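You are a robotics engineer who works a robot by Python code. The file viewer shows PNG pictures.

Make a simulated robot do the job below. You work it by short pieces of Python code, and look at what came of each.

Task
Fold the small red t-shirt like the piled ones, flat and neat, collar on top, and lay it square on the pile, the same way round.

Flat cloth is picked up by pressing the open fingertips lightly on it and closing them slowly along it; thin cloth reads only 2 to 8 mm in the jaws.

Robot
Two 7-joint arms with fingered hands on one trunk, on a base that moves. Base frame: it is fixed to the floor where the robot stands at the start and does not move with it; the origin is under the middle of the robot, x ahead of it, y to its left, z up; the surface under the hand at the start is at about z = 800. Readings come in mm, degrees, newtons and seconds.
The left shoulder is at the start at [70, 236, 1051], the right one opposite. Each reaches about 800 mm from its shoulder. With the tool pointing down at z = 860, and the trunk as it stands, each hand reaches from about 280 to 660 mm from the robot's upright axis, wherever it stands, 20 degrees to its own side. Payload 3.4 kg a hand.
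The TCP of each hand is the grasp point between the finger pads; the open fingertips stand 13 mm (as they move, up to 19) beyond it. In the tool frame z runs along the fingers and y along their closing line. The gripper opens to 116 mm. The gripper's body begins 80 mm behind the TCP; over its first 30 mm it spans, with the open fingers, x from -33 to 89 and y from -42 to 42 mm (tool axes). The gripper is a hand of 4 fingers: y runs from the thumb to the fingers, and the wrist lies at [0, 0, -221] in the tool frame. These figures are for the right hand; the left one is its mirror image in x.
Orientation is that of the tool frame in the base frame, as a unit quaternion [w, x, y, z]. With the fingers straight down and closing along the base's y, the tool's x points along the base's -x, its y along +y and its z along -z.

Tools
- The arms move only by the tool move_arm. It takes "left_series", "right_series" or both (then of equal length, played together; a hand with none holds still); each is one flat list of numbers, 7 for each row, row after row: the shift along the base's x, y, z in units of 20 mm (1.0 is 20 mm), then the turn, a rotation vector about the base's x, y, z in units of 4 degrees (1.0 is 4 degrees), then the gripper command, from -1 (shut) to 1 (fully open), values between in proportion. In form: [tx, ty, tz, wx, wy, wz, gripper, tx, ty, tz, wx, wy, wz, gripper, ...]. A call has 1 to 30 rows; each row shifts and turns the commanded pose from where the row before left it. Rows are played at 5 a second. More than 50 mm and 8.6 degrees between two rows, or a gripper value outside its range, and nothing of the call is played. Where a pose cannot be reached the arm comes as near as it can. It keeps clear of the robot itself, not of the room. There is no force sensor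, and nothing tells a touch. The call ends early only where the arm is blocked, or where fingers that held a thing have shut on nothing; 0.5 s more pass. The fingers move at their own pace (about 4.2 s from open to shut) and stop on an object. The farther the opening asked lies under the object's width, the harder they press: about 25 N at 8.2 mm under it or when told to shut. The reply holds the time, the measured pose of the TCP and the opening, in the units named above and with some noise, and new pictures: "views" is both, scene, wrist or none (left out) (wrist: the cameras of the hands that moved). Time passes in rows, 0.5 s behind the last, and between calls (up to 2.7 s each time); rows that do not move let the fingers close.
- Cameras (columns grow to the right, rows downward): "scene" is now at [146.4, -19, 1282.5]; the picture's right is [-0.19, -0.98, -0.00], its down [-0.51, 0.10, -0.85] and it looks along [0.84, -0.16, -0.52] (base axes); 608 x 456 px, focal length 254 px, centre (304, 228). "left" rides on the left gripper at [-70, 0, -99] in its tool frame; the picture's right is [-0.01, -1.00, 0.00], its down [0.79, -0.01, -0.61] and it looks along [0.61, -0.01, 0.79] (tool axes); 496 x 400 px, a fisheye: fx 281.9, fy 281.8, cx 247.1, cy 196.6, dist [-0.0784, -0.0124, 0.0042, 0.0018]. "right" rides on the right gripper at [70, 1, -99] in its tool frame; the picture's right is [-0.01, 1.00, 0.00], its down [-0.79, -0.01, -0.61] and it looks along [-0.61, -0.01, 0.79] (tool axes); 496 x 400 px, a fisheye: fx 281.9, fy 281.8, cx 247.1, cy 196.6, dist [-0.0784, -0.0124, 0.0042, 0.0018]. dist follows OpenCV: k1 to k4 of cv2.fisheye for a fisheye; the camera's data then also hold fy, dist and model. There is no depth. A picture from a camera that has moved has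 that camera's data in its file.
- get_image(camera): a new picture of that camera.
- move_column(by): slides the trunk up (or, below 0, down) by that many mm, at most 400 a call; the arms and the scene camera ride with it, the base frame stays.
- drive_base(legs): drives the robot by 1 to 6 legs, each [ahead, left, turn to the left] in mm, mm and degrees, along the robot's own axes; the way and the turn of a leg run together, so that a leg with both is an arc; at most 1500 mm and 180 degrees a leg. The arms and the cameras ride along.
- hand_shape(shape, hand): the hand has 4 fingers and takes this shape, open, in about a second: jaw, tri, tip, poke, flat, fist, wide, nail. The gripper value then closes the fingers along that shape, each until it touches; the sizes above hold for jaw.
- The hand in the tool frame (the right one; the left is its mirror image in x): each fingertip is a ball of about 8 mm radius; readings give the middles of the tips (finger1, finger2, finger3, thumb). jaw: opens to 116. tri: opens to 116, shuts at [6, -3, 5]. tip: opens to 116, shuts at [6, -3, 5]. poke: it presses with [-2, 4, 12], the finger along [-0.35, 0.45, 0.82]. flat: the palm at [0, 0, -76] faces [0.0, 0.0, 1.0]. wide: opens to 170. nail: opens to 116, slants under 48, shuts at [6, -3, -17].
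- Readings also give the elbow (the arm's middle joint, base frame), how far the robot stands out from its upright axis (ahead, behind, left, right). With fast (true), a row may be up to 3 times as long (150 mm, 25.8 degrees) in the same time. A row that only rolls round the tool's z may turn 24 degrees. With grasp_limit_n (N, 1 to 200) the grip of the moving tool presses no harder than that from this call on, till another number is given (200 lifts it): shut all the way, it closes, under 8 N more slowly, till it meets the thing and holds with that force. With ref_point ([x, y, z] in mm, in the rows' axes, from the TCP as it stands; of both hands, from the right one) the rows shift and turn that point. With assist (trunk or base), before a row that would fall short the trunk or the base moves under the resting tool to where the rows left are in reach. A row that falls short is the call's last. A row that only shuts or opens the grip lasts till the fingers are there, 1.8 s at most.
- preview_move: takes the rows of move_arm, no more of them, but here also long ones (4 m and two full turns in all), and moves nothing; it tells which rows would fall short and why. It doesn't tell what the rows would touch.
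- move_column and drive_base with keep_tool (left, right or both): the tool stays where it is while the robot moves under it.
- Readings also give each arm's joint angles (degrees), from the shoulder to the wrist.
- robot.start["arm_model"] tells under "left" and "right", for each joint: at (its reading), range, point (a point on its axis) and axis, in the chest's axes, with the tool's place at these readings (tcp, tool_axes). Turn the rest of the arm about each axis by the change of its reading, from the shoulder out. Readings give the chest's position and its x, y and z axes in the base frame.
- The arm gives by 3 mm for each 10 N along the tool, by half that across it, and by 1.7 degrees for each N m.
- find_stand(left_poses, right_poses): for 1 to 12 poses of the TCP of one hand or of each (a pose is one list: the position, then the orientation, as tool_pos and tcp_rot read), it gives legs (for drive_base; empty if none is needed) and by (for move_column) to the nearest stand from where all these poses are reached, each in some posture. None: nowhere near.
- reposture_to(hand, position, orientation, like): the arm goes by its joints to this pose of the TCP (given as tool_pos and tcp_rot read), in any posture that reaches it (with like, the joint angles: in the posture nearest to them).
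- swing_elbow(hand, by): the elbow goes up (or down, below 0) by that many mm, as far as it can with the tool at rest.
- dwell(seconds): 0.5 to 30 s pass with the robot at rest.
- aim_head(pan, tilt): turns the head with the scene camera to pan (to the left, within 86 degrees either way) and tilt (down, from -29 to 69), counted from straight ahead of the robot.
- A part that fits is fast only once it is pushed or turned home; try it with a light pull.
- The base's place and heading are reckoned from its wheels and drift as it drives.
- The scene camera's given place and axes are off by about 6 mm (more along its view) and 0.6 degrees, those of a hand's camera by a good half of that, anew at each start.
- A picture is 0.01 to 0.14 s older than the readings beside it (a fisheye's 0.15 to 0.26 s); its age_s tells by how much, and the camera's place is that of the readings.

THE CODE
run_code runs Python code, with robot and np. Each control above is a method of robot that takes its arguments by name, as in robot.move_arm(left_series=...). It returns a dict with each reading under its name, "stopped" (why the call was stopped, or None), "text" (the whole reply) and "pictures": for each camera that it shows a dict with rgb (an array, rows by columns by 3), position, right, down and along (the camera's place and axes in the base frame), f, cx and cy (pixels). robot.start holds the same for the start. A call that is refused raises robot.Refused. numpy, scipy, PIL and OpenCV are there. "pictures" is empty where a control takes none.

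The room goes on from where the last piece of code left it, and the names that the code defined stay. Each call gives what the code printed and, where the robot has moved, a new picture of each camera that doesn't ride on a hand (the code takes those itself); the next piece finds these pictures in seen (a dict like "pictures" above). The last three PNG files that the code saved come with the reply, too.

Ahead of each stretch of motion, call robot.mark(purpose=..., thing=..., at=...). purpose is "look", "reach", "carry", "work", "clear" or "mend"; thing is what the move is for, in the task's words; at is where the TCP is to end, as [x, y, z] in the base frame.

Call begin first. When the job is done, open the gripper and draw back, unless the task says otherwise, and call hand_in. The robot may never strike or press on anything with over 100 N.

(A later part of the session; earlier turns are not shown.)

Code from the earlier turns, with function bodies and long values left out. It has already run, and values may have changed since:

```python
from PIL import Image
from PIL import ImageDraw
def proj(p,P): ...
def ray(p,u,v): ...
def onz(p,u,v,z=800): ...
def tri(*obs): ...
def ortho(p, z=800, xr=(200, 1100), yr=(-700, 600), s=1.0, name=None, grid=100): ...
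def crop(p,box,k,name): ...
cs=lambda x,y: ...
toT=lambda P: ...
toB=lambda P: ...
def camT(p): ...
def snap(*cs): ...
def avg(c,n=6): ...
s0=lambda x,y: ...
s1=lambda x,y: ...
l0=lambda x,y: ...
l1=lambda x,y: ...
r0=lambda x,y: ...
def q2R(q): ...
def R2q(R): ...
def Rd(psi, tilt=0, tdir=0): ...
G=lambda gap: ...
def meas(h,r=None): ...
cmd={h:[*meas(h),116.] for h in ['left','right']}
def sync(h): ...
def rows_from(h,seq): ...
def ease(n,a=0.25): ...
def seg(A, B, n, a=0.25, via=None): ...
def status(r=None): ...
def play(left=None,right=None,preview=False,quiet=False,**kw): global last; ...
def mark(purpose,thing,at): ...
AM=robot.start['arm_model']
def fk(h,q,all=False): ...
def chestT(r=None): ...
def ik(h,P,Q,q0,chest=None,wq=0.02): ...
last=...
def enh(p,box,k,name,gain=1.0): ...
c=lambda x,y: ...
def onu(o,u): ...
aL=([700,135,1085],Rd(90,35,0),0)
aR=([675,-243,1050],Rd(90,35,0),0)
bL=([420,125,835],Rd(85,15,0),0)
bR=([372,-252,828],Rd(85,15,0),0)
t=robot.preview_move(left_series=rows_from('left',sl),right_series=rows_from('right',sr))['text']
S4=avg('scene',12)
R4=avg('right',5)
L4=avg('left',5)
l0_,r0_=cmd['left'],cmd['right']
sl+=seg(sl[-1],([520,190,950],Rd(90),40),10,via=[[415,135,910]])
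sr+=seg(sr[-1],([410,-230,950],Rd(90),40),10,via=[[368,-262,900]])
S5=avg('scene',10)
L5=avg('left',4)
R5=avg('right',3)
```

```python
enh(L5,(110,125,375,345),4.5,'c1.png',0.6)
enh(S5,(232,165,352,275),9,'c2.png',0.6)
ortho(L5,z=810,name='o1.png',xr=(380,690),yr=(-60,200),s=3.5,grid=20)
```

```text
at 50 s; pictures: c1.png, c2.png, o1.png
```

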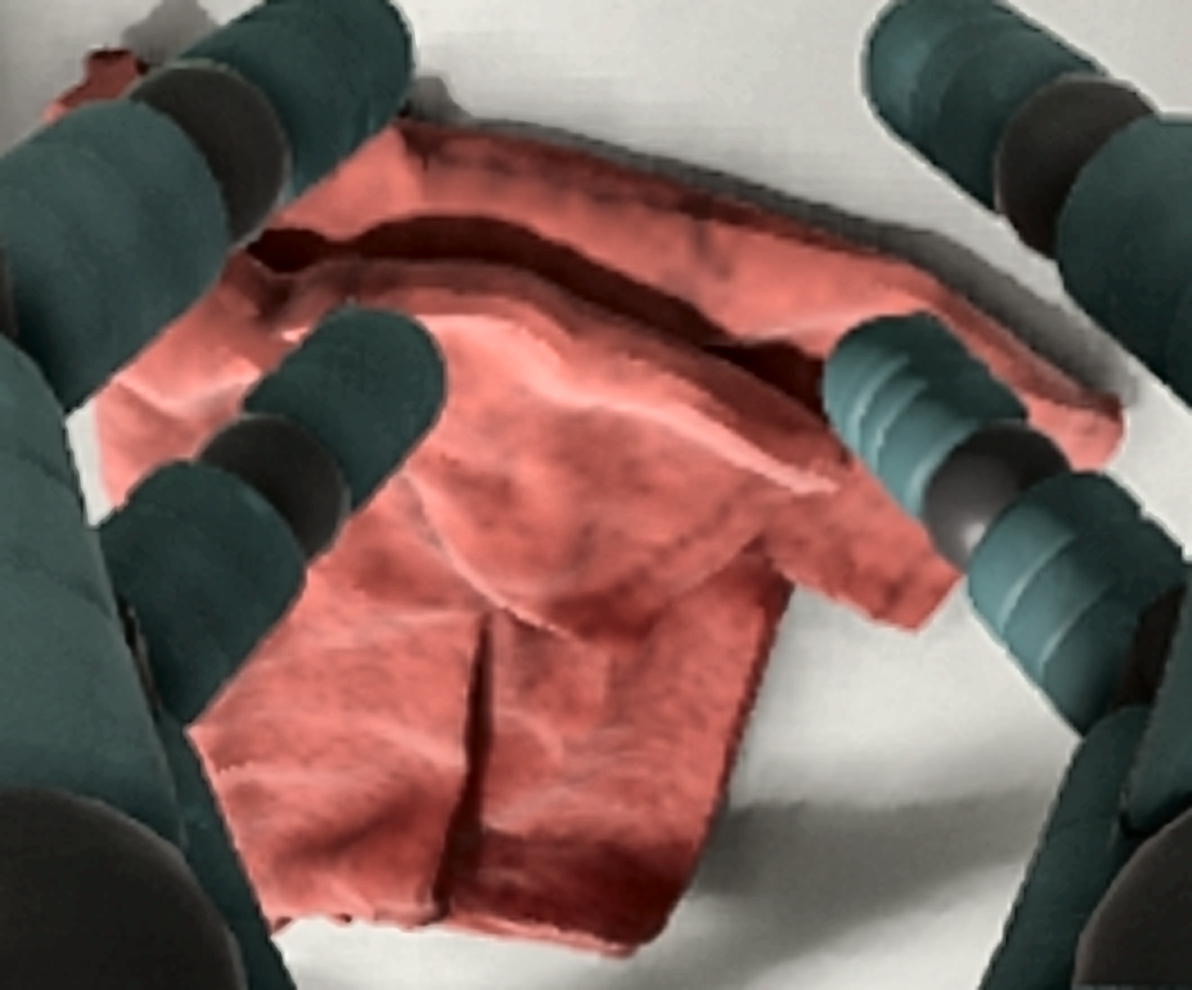

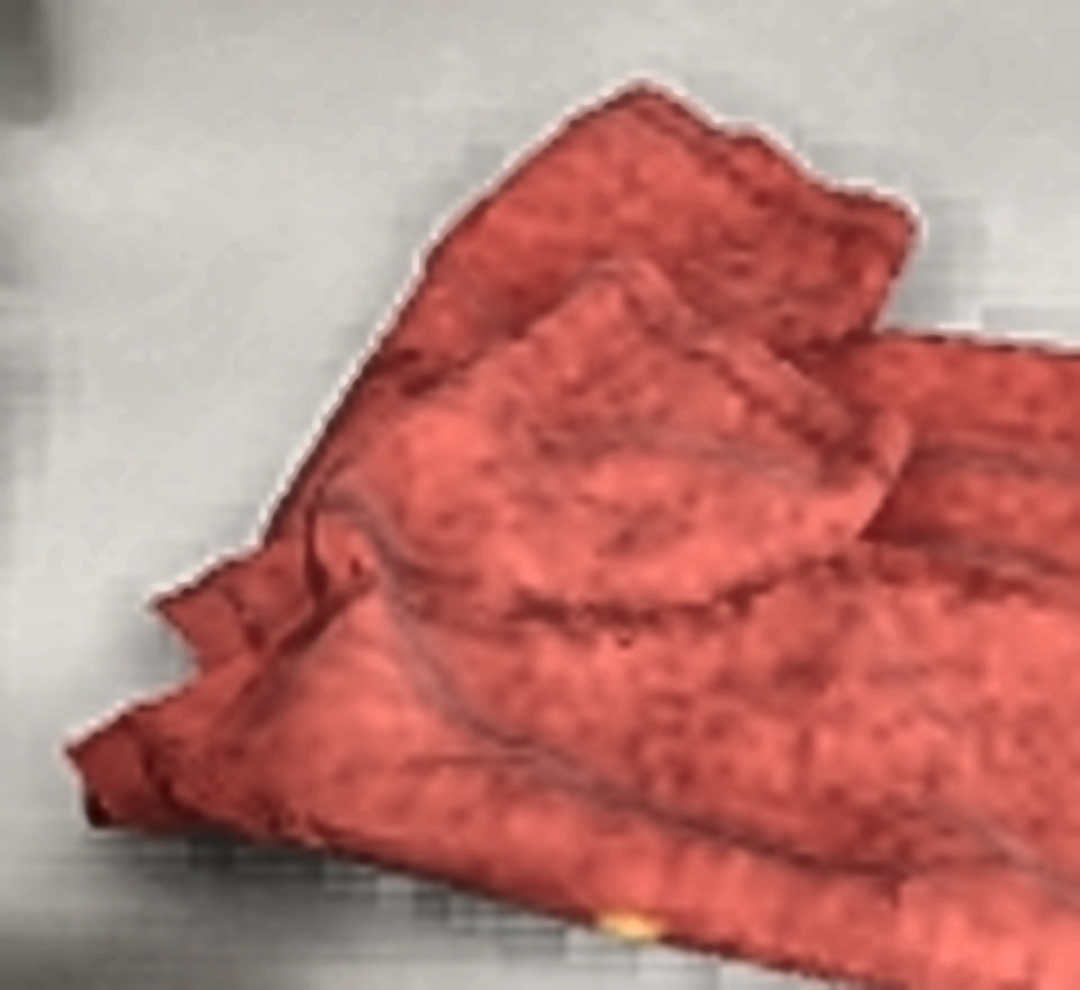

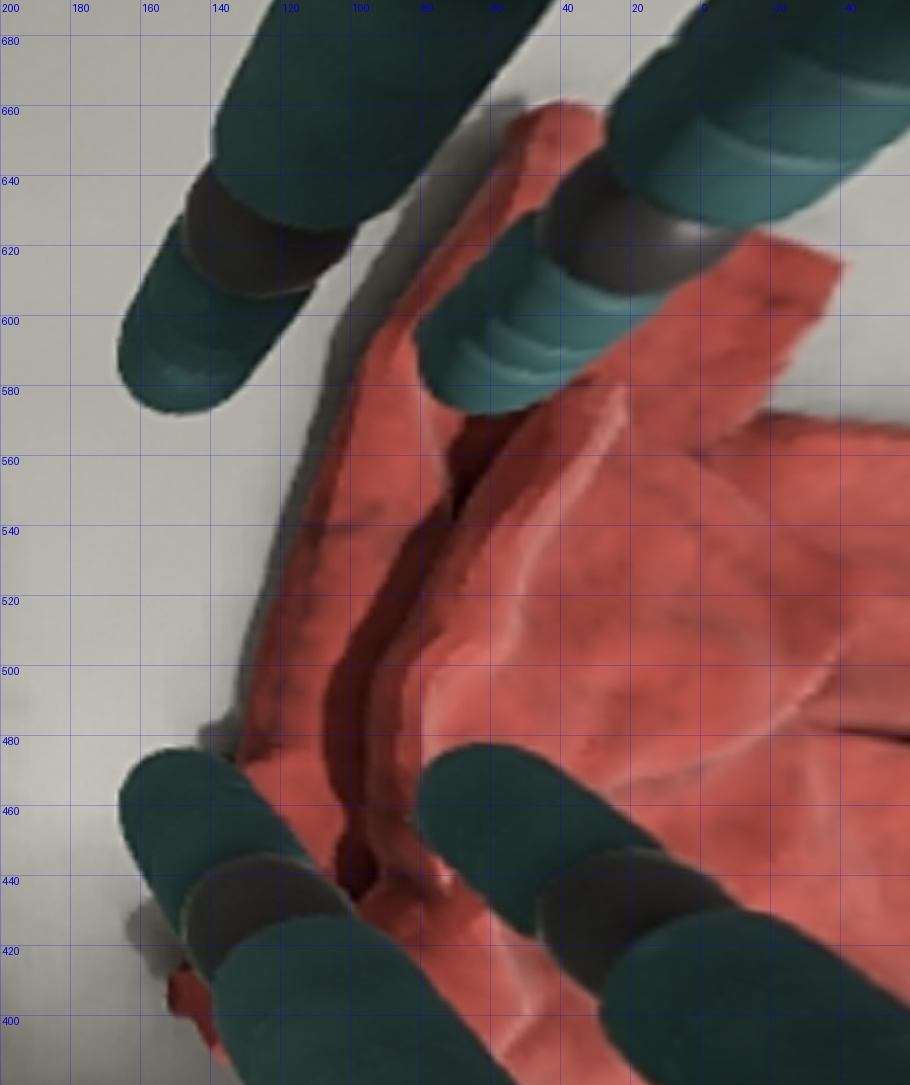

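```python
s5=lambda x,y:(S5,232+x/9-.5,165+y/9-.5)
l5=lambda x,y:(L5,110+x/4.5-.5,125+y/4.5-.5)
print('upper cuff top',tri(s5(630,265),l5(838,487)))
print('upper cuff low',tri(s5(905,430),l5(575,640)))
print('lower cuff top',tri(s5(645,85),l5(1118,412)))
print('lower cuff low',tri(s5(915,215),l5(918,628)))
print('armpit',tri(s5(880,330),l5(790,585)))
print('seam mark',tri(s5(400,362),l5(712,230)))
print('kink',tri(s5(425,258),l5(915,265)))
print('near neck',tri(s5(70,750),l5(125,52)))
print('upper bump',tri(s5(335,490),l5(480,290)))
print('upper mid',tri(s5(470,375),l5(680,370)))
print('H1',tri((S5,454.5,293),(R5,312.5,71)), onz(R5,312.5,71,805))
print('H2',tri((S5,441,219.5),(R5,113.5,62)), onz(R5,113.5,62,803))
ortho(R5,z=806,name='o1.png',xr=(300,600),yr=(-320,-20),s=3.3,grid=20)
enh(R5,(95,45,330,340),3.6,'c1.png',0.6)
```

```text
upper cuff top (array([573. ,  41. , 823.4]), array([4.9, 4.9]))
upper cuff low (array([510.8, -29.1, 823.5]), array([2.4, 2.4]))
lower cuff top (array([658.4,  46.3, 807.3]), array([0.3, 0.3]))
lower cuff low (array([611.5, -35.2, 809.8]), array([3.8, 3.8]))
armpit (array([572.4, -26. , 800.6]), array([1.9, 1.9]))
seam mark (array([541.6, 102.5, 807.7]), array([0.2, 0.2]))
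kink (array([586.5,  99. , 808.5]), array([5., 5.]))
near neck (array([410.8, 156.2, 815.4]), array([3.1, 3.1]))
upper bump (array([486.1, 104.5, 827.2]), array([5.9, 5.9]))
upper mid (array([531.1,  78.2, 822.2]), array([5.3, 5.3]))
H1 (array([ 348.8, -256.4,  806.8]), array([4.6, 4.6])) [ 351.81952814 -253.06434745  805.        ]
H2 (array([ 526.3, -276.1,  812.2]), array([5., 5.])) [ 536.19666573 -272.85118116  803.        ]
at 50 s; pictures: o1.png, c1.png
```

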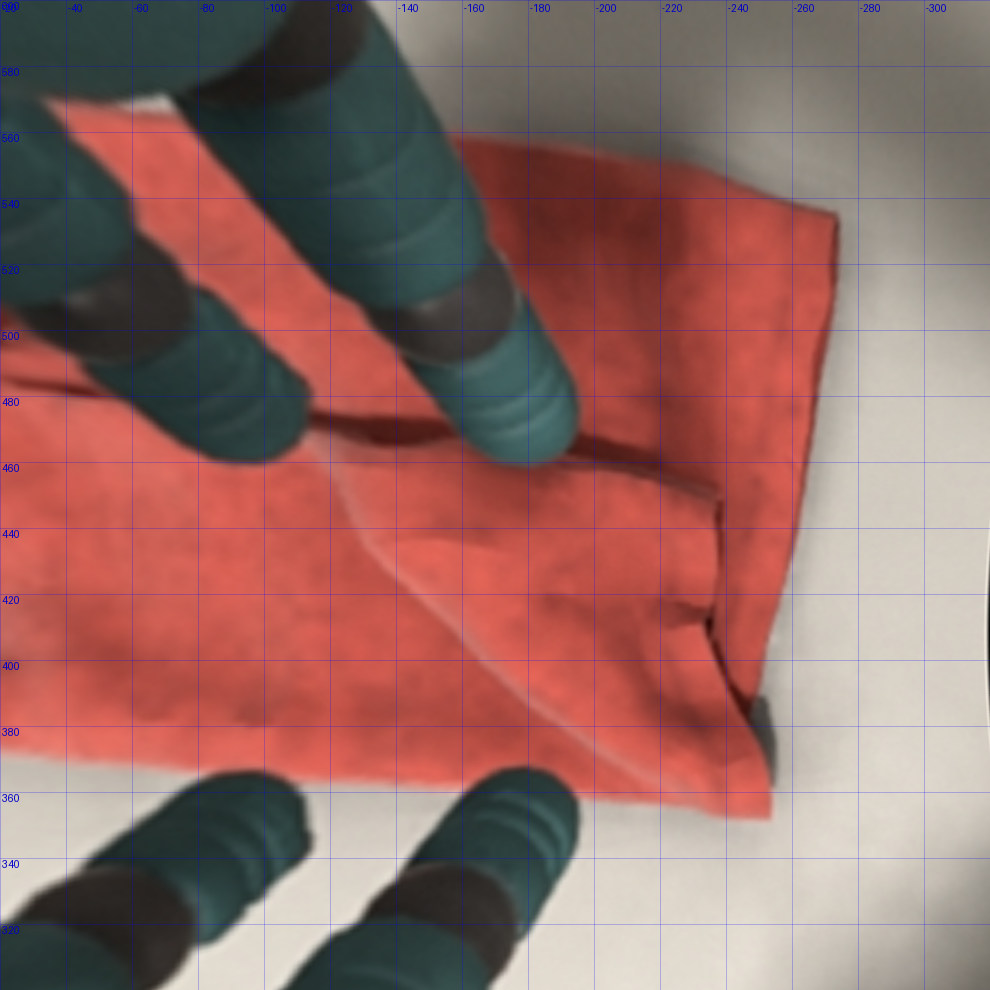

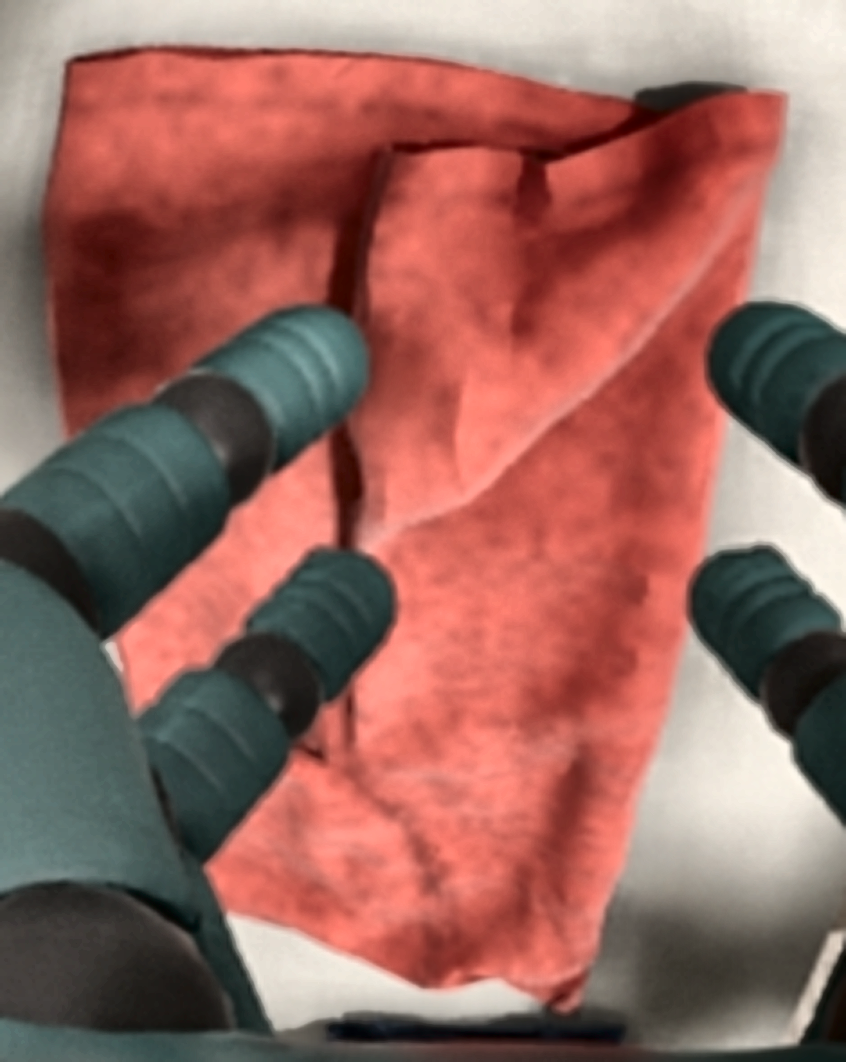

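```python
mark('reach','red t-shirt, near sleeve and near hem corner',[520,72,824])
sl=seg(cmd['left'],([520,72,868],Rd(152),40),11,via=[[520,90,930]])
sr=seg(cmd['right'],([440,-204,868],Rd(82),40),11,via=[[435,-208,930]])
play(sl,sr)
L6,R6=avg('left',3),avg('right',3)
def tips(h,pose=None,gap=40):
    P,Q=pose or cmd[h][:2]
    return np.array([P+Q.apply([x,y*(gap/2+8),5]) for x in (-19,19) for y in (-1,1)])
def ortho2(p,z,c,half,name,pts=None,s=4.5,grid=20):
    xr=(c[0]-half,c[0]+half);yr=(c[1]-half,c[1]+half)
    ortho(p,z=z,xr=xr,yr=yr,s=s,name=name,grid=grid)
    if pts is not None:
        I=Image.open(name);D=ImageDraw.Draw(I)
        for q in pts:
            x=(yr[1]-q[1])*s;y=(xr[1]-q[0])*s;D.ellipse([x-8*s,y-8*s,x+8*s,y+8*s],outline=(255,255,0))
        I.save(name)
ortho2(L6,820,(520,70),100,'o1.png',tips('left'));ortho2(R6,815,(440,-200),100,'o2.png',tips('right'))
crop(L6,(0,0,496,400),2,'c1.png')
```

```text
t 52.7 stopped None base [113.9, -37.7, -19.5] chest [   2.   -3. 1051.]
left [518.9  71.2 868.4] cmd [520.  72. 868.] rot err 0.6 gap 38.9 j [119.3, 14.4, -124.9, 79.5, -55.6, 72.6, 112.7] elb [ 311.  281. 1169.]
right [ 439.4 -204.2  867.5] cmd [ 440. -204.  868.] rot err 0.1 gap 39.3 j [116.7, 52.6, -113.7, 112.5, -76.3, 82.2, 63.9] elb [ 244. -438. 1124.]
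at 53 s; pictures: scene, o1.png, o2.png, c1.png
```

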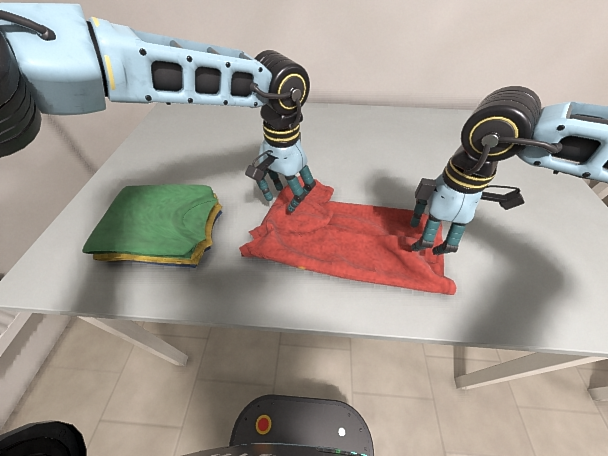

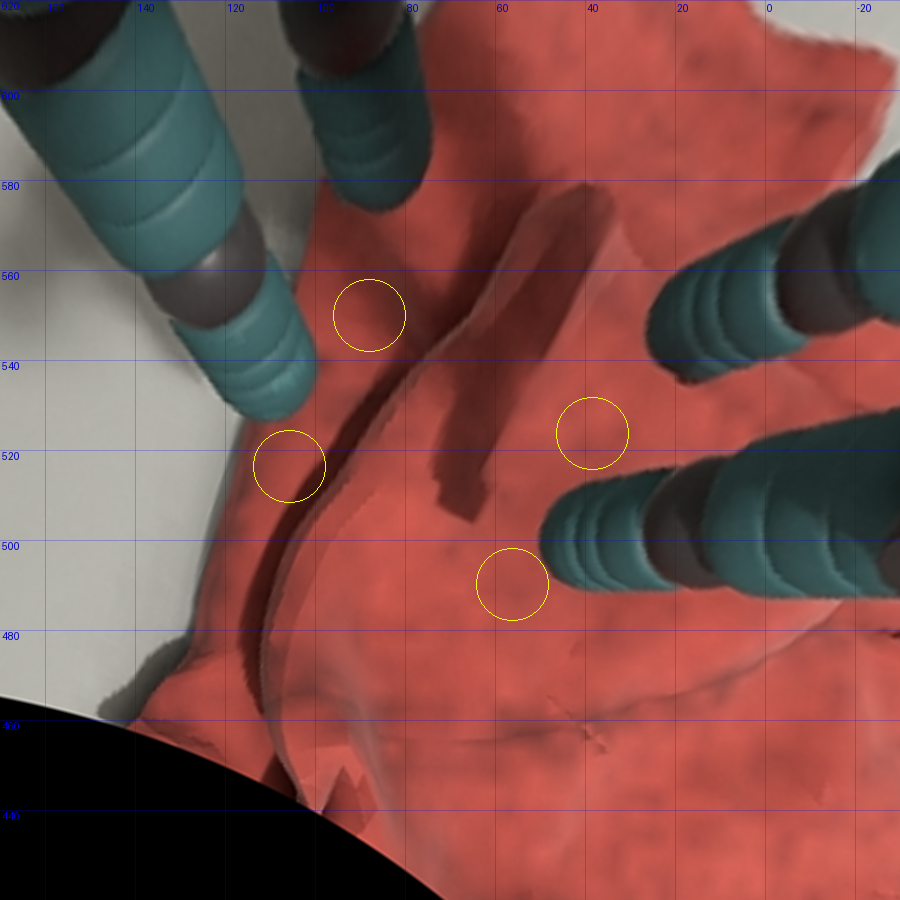

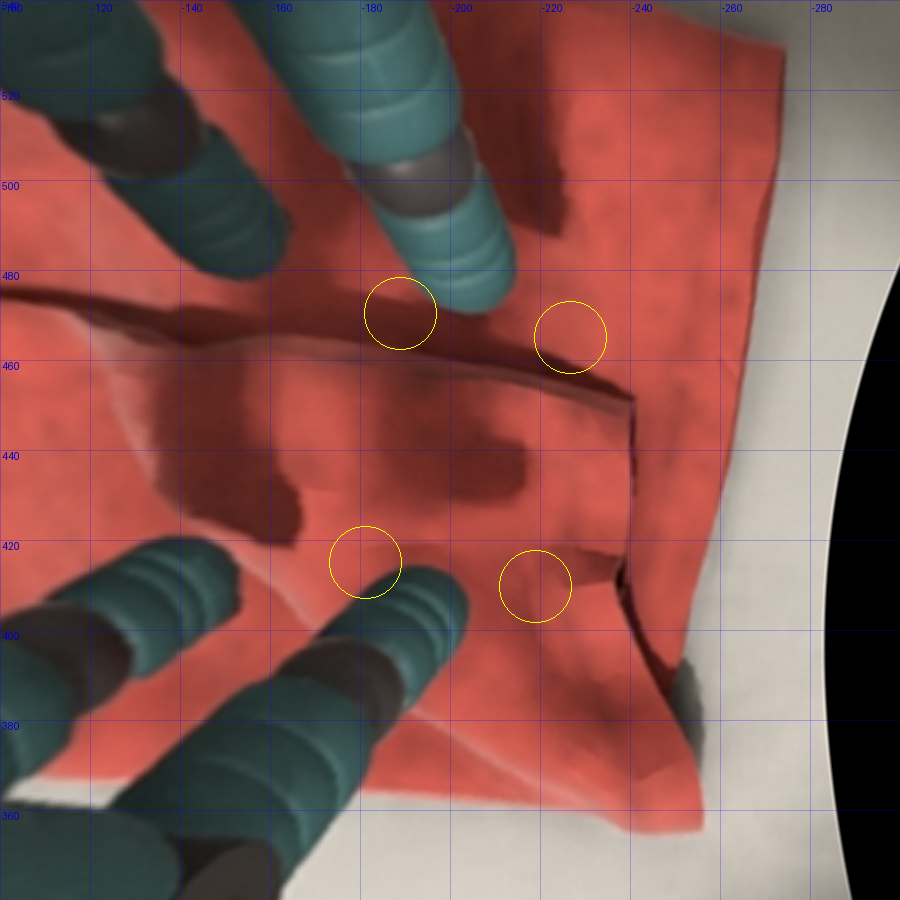

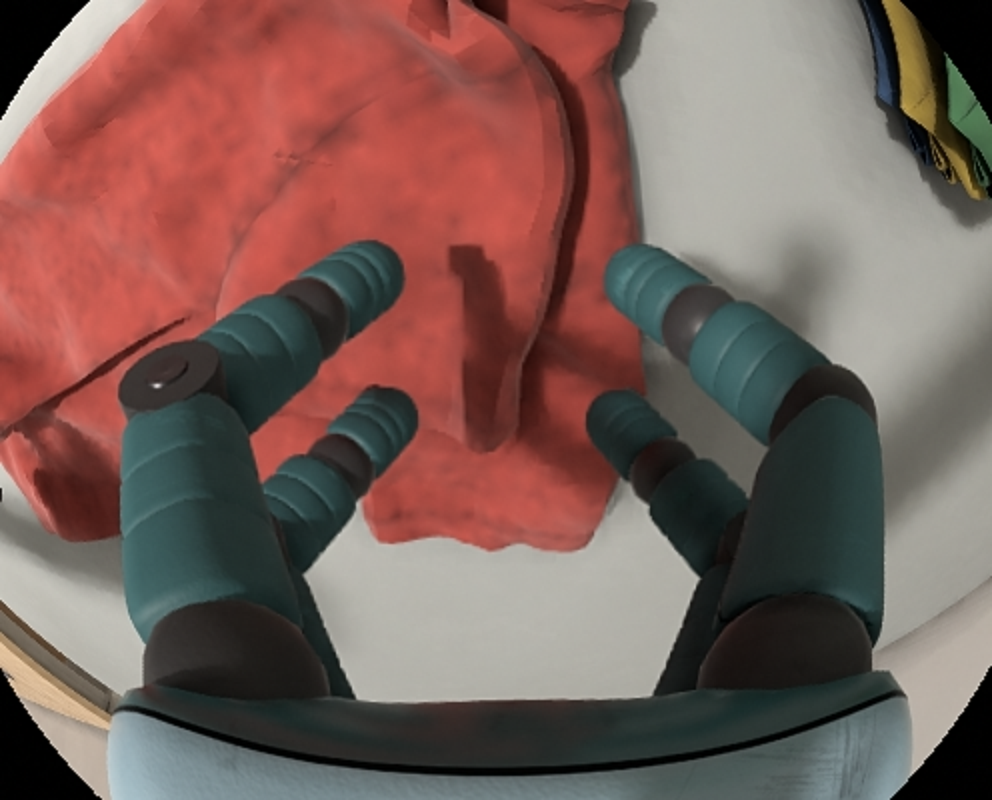

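```python
gl=([521,74,823],Rd(146),40); gr=([441,-208,819],Rd(82),40)
sl=seg(cmd['left'],gl,6,a=0.3); sr=seg(cmd['right'],gr,6,a=0.3)
gs=[40,34,28,22,16,10,4,0,0,0,0]
sl+=[(gl[0],gl[1],g) for g in gs]; sr+=[(gr[0],gr[1],g) for g in gs]
play(sl,sr)
print(last['left_fingertips'],last['right_fingertips'])
L6,R6=snap('left','right');crop(L6,(0,0,496,400),2,'c1.png');crop(R6,(0,0,496,400),2,'c2.png')
```

```text
t 56.5 stopped None base [113.9, -37.7, -19.5] chest [   2.   -3. 1050.]
left [519.8  73.1 823.4] cmd [521.  74. 823.] rot err 0.9 gap 11.1 j [114.7, 14.0, -126.4, 80.0, -59.1, 68.2, 108.0] elb [ 320.  280. 1148.]
right [ 440.3 -208.5  818.8] cmd [ 441. -208.  819.] rot err 0.1 gap 13.6 j [113.1, 52.4, -118.4, 112.9, -81.0, 75.7, 64.2] elb [ 249. -438. 1111.]
[[-18.4, 6.6, 2.5], [18.6, 8.3, 2.8], [18.4, -8.7, 1.8], [-18.6, -9.0, 2.9]] [[18.3, 5.4, 0.1], [-18.7, 8.4, 2.1], [-18.8, -9.2, 2.6], [19.1, -10.1, 2.1]]
at 57 s; pictures: scene, c1.png, c2.png
```

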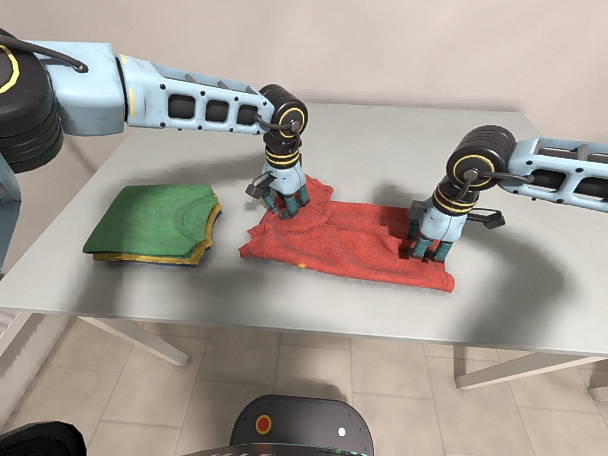

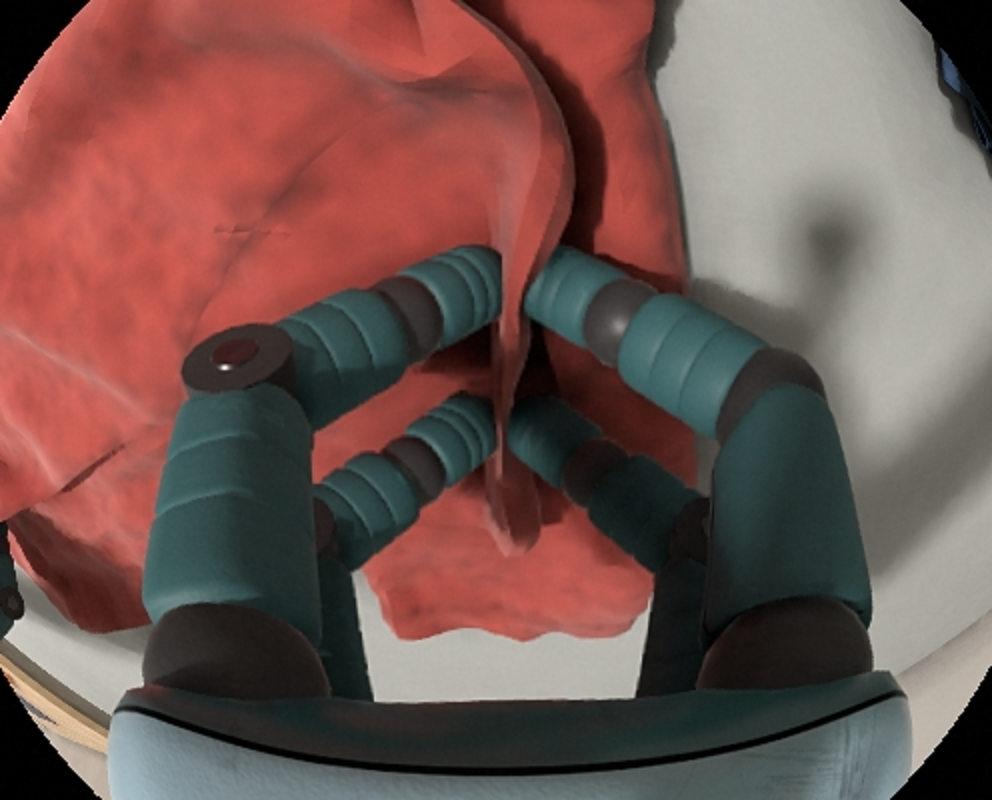

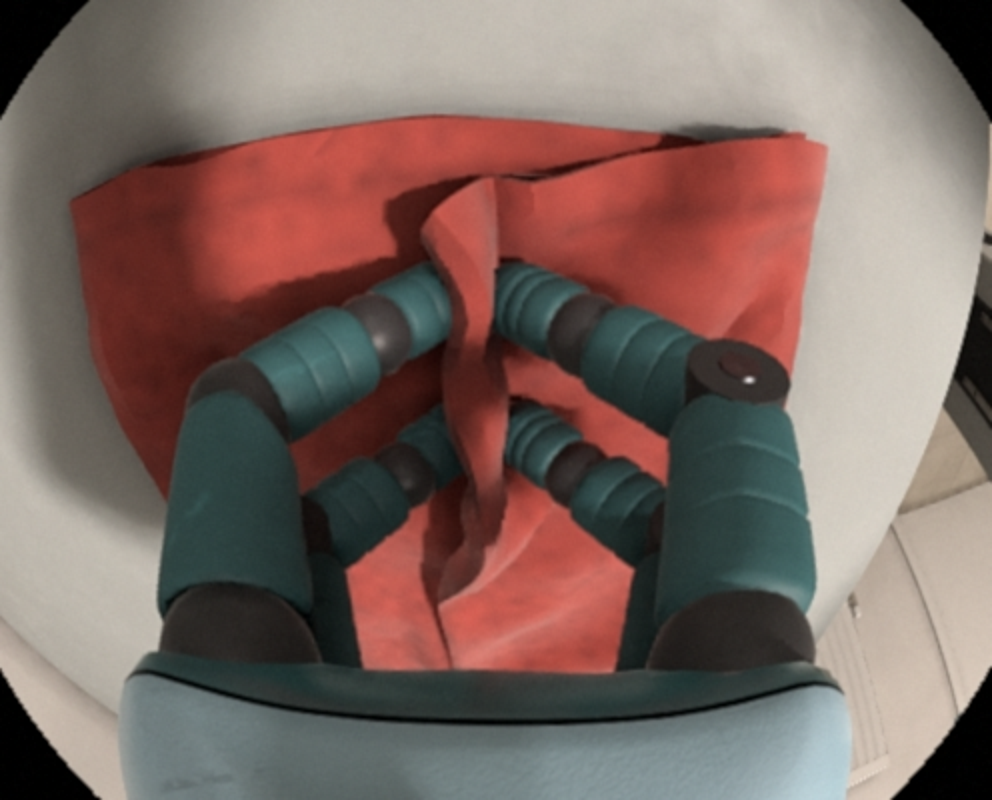

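```python
mark('work','red t-shirt, roll the near side fold to its line',[385,90,885])
bl=([385,90,885],Rd(152),0); br=([315,-190,852],Rd(82,15,172),0)
sl=seg(cmd['left'],bl,14,via=[[490,80,880]]); sr=seg(cmd['right'],br,14,via=[[410,-203,875]])
play(sl,sr,preview=True)
play(sl,sr)
L7,R7,S7=avg('left',3),avg('right',3),avg('scene',8);crop(L7,(0,0,496,400),2,'c1.png');crop(R7,(0,0,496,400),2,'c2.png')
ortho(S7,z=805,name='o1.png',xr=(260,700),yr=(-330,200),s=2.2,grid=50)
```

```text
every row is in reach
left fingertips at the last pose, as now bent (base frame): [[488.0, -74.0, 883.0], [513.0, -103.0, 883.0], [524.0, -92.0, 883.0], [500.0, -64.0, 883.0]]
right fingertips at the last pose, as now bent (base frame): [[332.0, -337.0, 852.0], [348.0, -302.0, 852.0], [361.0, -309.0, 848.0], [345.0, -344.0, 847.0]]
t 60.0 stopped None base [113.9, -37.7, -19.5] chest [ 1.000e+00 -3.000e+00  1.051e+03]
left [383.8  89.4 885.4] cmd [385.  90. 885.] rot err 0.5 gap 11.1 j [135.3, 27.8, -125.9, 116.8, -57.0, 66.1, 130.4] elb [ 256.  343. 1219.]
right [ 314.8 -189.8  851.4] cmd [ 315. -190.  852.] rot err 0.2 gap 12.6 j [115.8, 59.9, -114.3, 129.0, -66.9, 85.2, 72.2] elb [ 221. -461. 1110.]
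at 60 s; pictures: scene, c1.png, c2.png, o1.png
```

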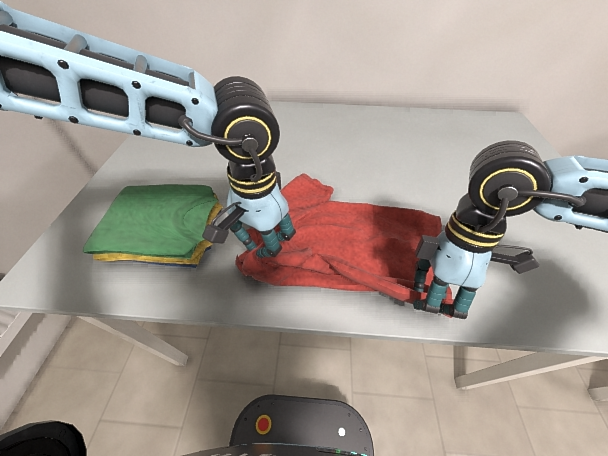

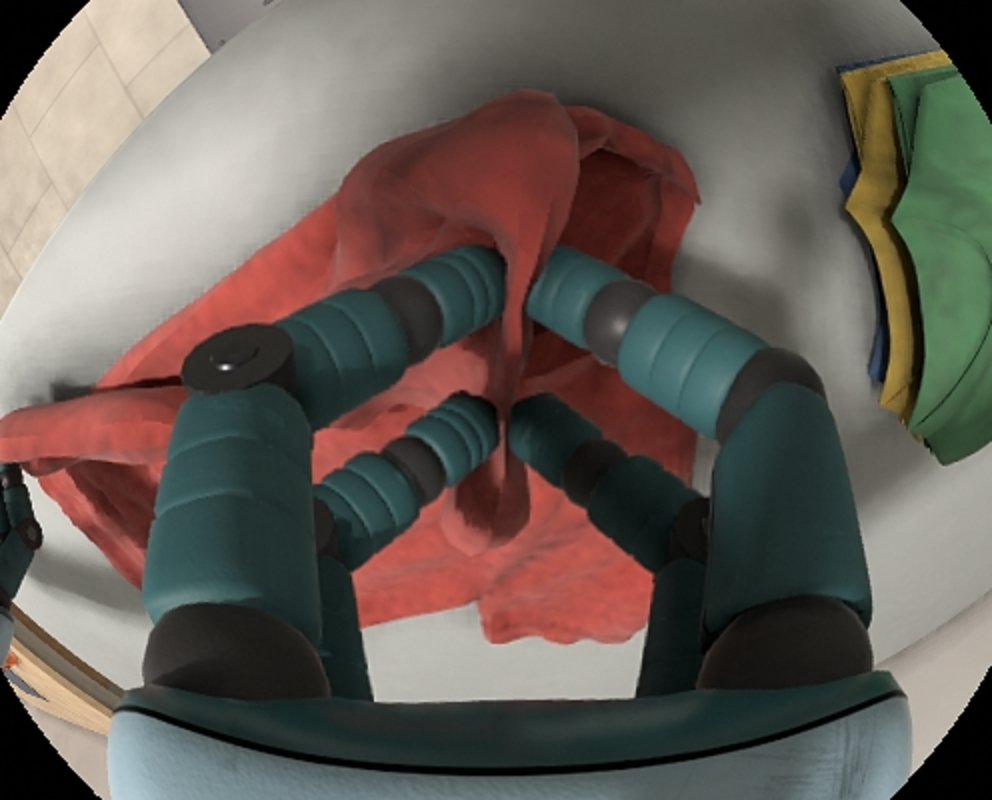

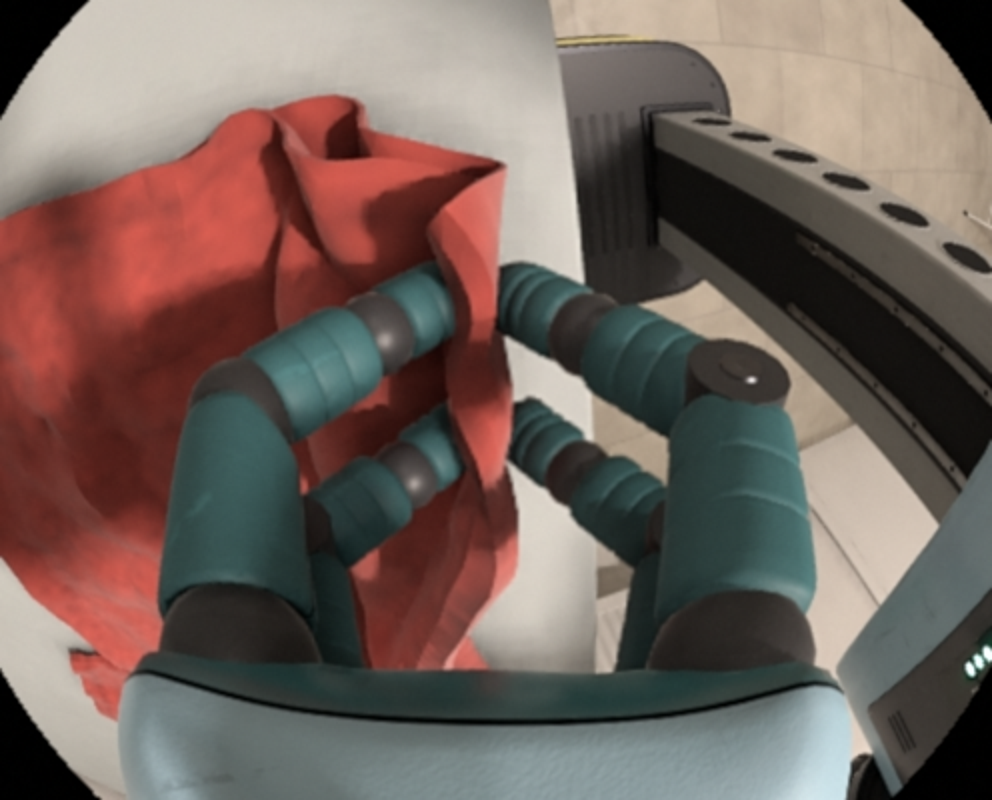

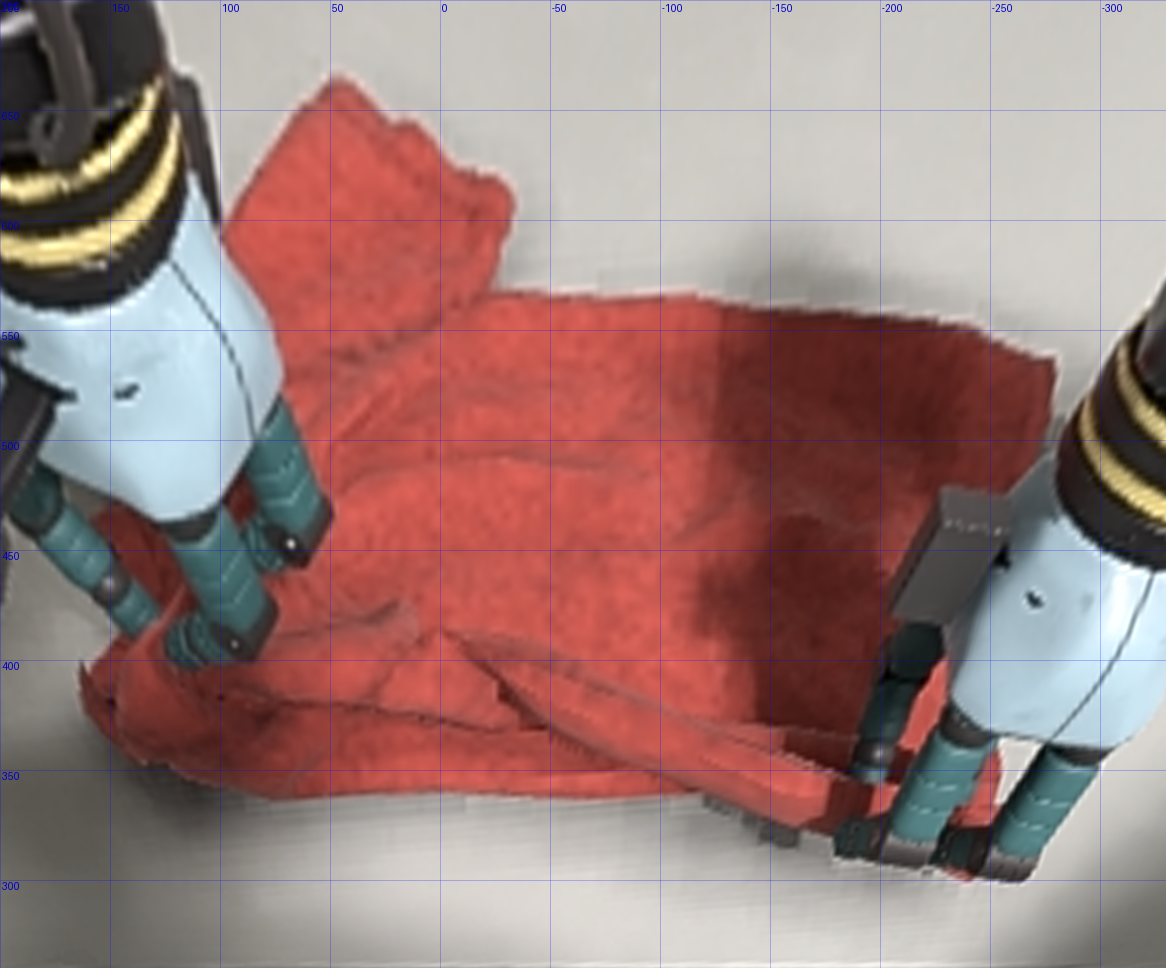

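```python
c0,Rc0=chestT()
def chk(h,P,Q,dz=0,db=(0,0),q0=None):
    q0=np.array(last[h+'_joint angles']) if q0 is None else q0
    q,e,el=ik(h,P,Q,q0,chest=(c0+[db[0],db[1],dz],Rc0))
    rg=np.array(AM[h]['range'])
    print(h,np.round(P),'dz',dz,'err',round(e,1),'q',q.round(),'margin',np.min(np.minimum(q-rg[:,0],rg[:,1]-q)).round(),'elb',el.round()); return q
for dz in [100,150]:
    chk('left',[730,50,1250],Rd(90,60,-45),dz)
    chk('left',[730,50,1250],Rd(90,55,-30),dz)
    chk('right',[730,-238,1190],Rd(90,45,0),dz)
    chk('left',[340,50,870],Rd(90,45,-80),dz)
    chk('right',[350,-238,830],Rd(90,10,0),dz)
    chk('left',[700,-10,815],Rd(60,0,0),dz,(50,-100))
print(Rd(90,60,-45).as_matrix().round(2))
```

```text
left [ 730   50 1250] dz 100 err 0.1 q [114.  12. -97.  33. -50.  53.  17.] margin 31.0 elb [ 318.  265. 1258.]
left [ 730   50 1250] dz 100 err 0.1 q [ 120.   10. -108.   40.  -61.   51.   28.] margin 33.0 elb [ 308.  257. 1282.]
right [ 730 -238 1190] dz 100 err 0.0 q [ 121.   27. -111.   54.  -85.   61.   28.] margin 36.0 elb [ 295. -338. 1274.]
left [340  50 870] dz 100 err 0.0 q [ 115.   52. -144.  135. -103.   10.   78.] margin 3.0 elb [ 242.  440. 1206.]
right [ 350 -238  830] dz 100 err 0.0 q [ 104.   72. -128.  138. -117.   67.   72.] margin 6.0 elb [ 180. -489. 1159.]
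left [700 -10 815] dz 100 err 19.8 q [  81.   -9. -119.   12.  -65.   71.  -11.] margin 10.0 elb [ 379.   70. 1097.]
left [ 730   50 1250] dz 150 err 0.1 q [110.  19. -97.  46. -55.  46.  21.] margin 42.0 elb [ 320.  297. 1288.]
left [ 730   50 1250] dz 150 err 0.0 q [ 118.   16. -109.   52.  -66.   43.   35.] margin 38.0 elb [ 310.  284. 1320.]
right [ 730 -238 1190] dz 150 err 0.0 q [ 118.   31. -112.   62.  -89.   56.   34.] margin 35.0 elb [ 295. -355. 1308.]
left [340  50 870] dz 150 err 0.0 q [  99.   52. -138.  129. -118.   11.   84.] margin 9.0 elb [ 249.  441. 1208.]
right [ 350 -238  830] dz 150 err 0.0 q [  96.   67. -131.  133. -125.   60.   76.] margin 11.0 elb [ 199. -480. 1196.]
left [700 -10 815] dz 150 err 27.4 q [  77.   -9. -121.   11.  -64.   64.  -11.] margin 9.0 elb [ 373.   71. 1125.]
[[-0.25 -0.75  0.61]
 [-0.75 -0.25 -0.61]
 [ 0.61 -0.61 -0.5 ]]
at 60 s; pictures: none, as the robot has not moved
```

```python
mark('work','red t-shirt, hang it smooth by its side',[560,55,1265])
bl=([560,55,1155],Rd(90,55,-55),0); br=([560,-232,1093],Rd(90,30,0),0)
sl=seg(cmd['left'],bl,18,via=[[370,85,1030]]); sr=seg(cmd['right'],br,18,via=[[335,-200,970]])
print([np.linalg.norm(a[0]-b[0]).round() for a,b in zip(sl[::3],sr[::3])])
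play(sl,sr)
last=robot.move_column(by=110)
for h in cmd: cmd[h][0]=cmd[h][0]+[0,0,110]
status()
L7,R7,S7=avg('left',2),avg('right',2),avg('scene',6);crop(L7,(0,0,496,400),2,'c1.png');crop(R7,(0,0,496,400),2,'c2.png');enh(S7,(230,0,500,240),4,'c3.png',0.5)
```

```text
[np.float64(290.0), np.float64(290.0), np.float64(290.0), np.float64(291.0), np.float64(293.0), np.float64(294.0)]
t 64.1 stopped None base [113.9, -37.7, -19.5] chest [   2.   -2. 1052.]
left [ 559.1   55.  1155. ] cmd [ 560.   55. 1155.] rot err 0.5 gap 11.1 j [128.0, 42.9, -99.2, 90.0, -56.0, 52.1, 47.9] elb [ 241.  401. 1184.]
right [ 560.4 -231.8 1092.3] cmd [ 560. -232. 1093.] rot err 0.1 gap 12.2 j [130.7, 47.8, -101.8, 92.1, -83.2, 86.0, 43.7] elb [ 231. -420. 1181.]
t 66.2 stopped None base [113.9, -37.7, -19.5] chest [   2.   -2. 1161.]
left [ 560.    55.  1264.3] cmd [ 560.   55. 1265.] rot err 0.7 gap 11.1 j [128.6, 42.8, -100.0, 89.9, -55.4, 51.8, 47.6] elb [ 241.  401. 1295.]
right [ 560.6 -232.5 1201.6] cmd [ 560. -232. 1203.] rot err 0.1 gap 12.2 j [131.8, 47.8, -103.2, 92.3, -82.6, 85.3, 43.7] elb [ 228. -421. 1293.]
at 67 s; pictures: scene, c1.png, c2.png, c3.png
```

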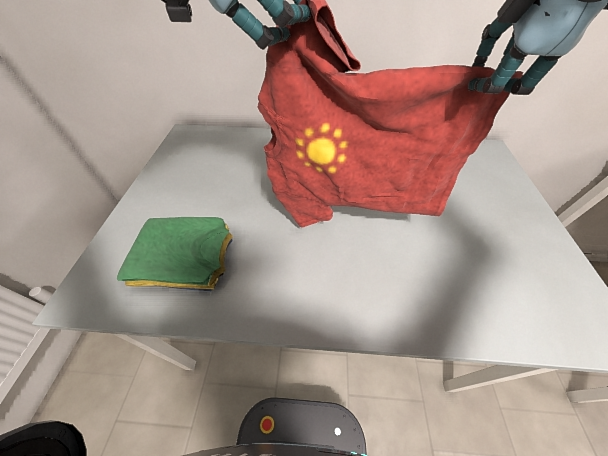

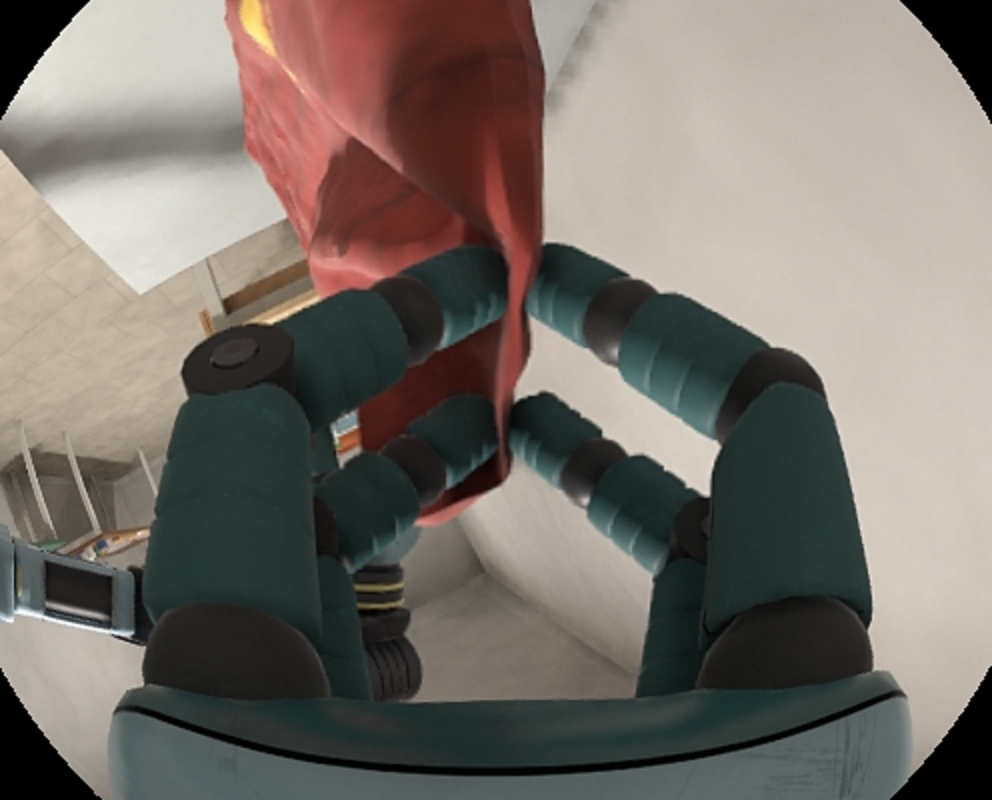

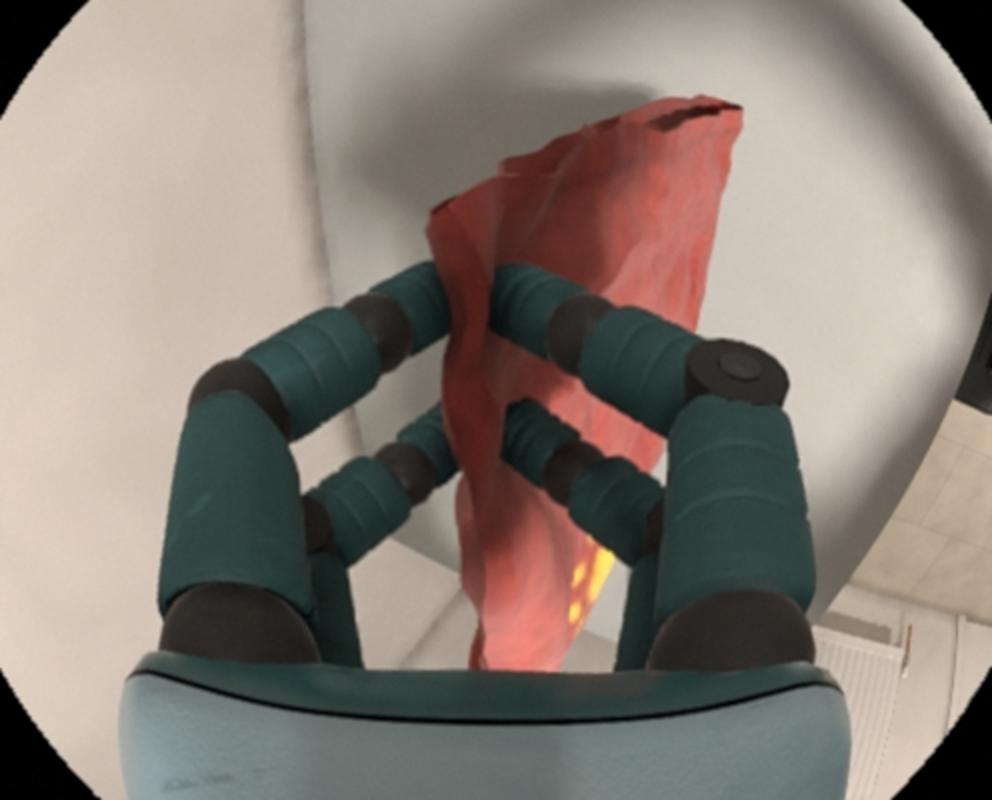

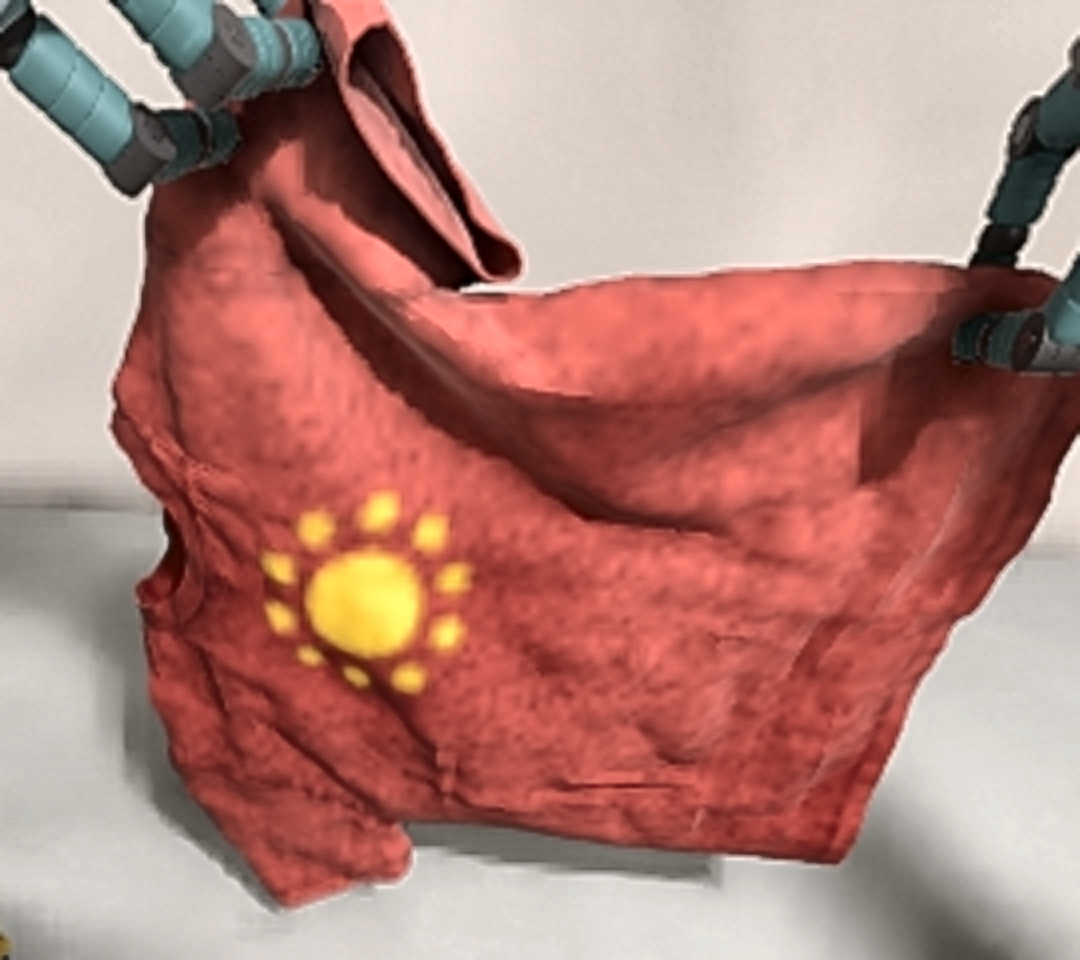

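```python
c=lambda x,y:(S7,230+x/4-.5,y/4-.5)
print('H2',tri(c(840,862),(R7,371,54)))
for n,xy in [('H2',(840,862)),('armpit far',(405,822)),('cuff',(285,908)),('cuff2',(408,872)),('neck near',(112,425)),('neck far',(138,590)),('print',(366,605)),('armpit near',(460,290))]:
    print(n,onu(c(*xy),560),onu(c(*xy),580))
print(onz(*c(285,908),803))
```

```text
H2 (array([ 540.4, -274.9,  919.1]), array([4.9, 4.9]))
H2 [ 560. -294.  894.] [ 580. -308.  872.]
armpit far [560. -29. 908.] [580. -30. 887.]
cuff [560.  45. 816.] [580.  47. 791.]
cuff2 [560. -35. 861.] [580. -37. 838.]
neck near [ 560.  117. 1146.] [ 580.  122. 1136.]
neck far [ 560.  116. 1064.] [ 580.  121. 1050.]
print [ 560.    3. 1061.] [ 580.    3. 1047.]
armpit near [ 560.  -26. 1203.] [ 580.  -27. 1195.]
[570.26320009  46.44754124 803.        ]
at 67 s; pictures: none, as the robot has not moved
```

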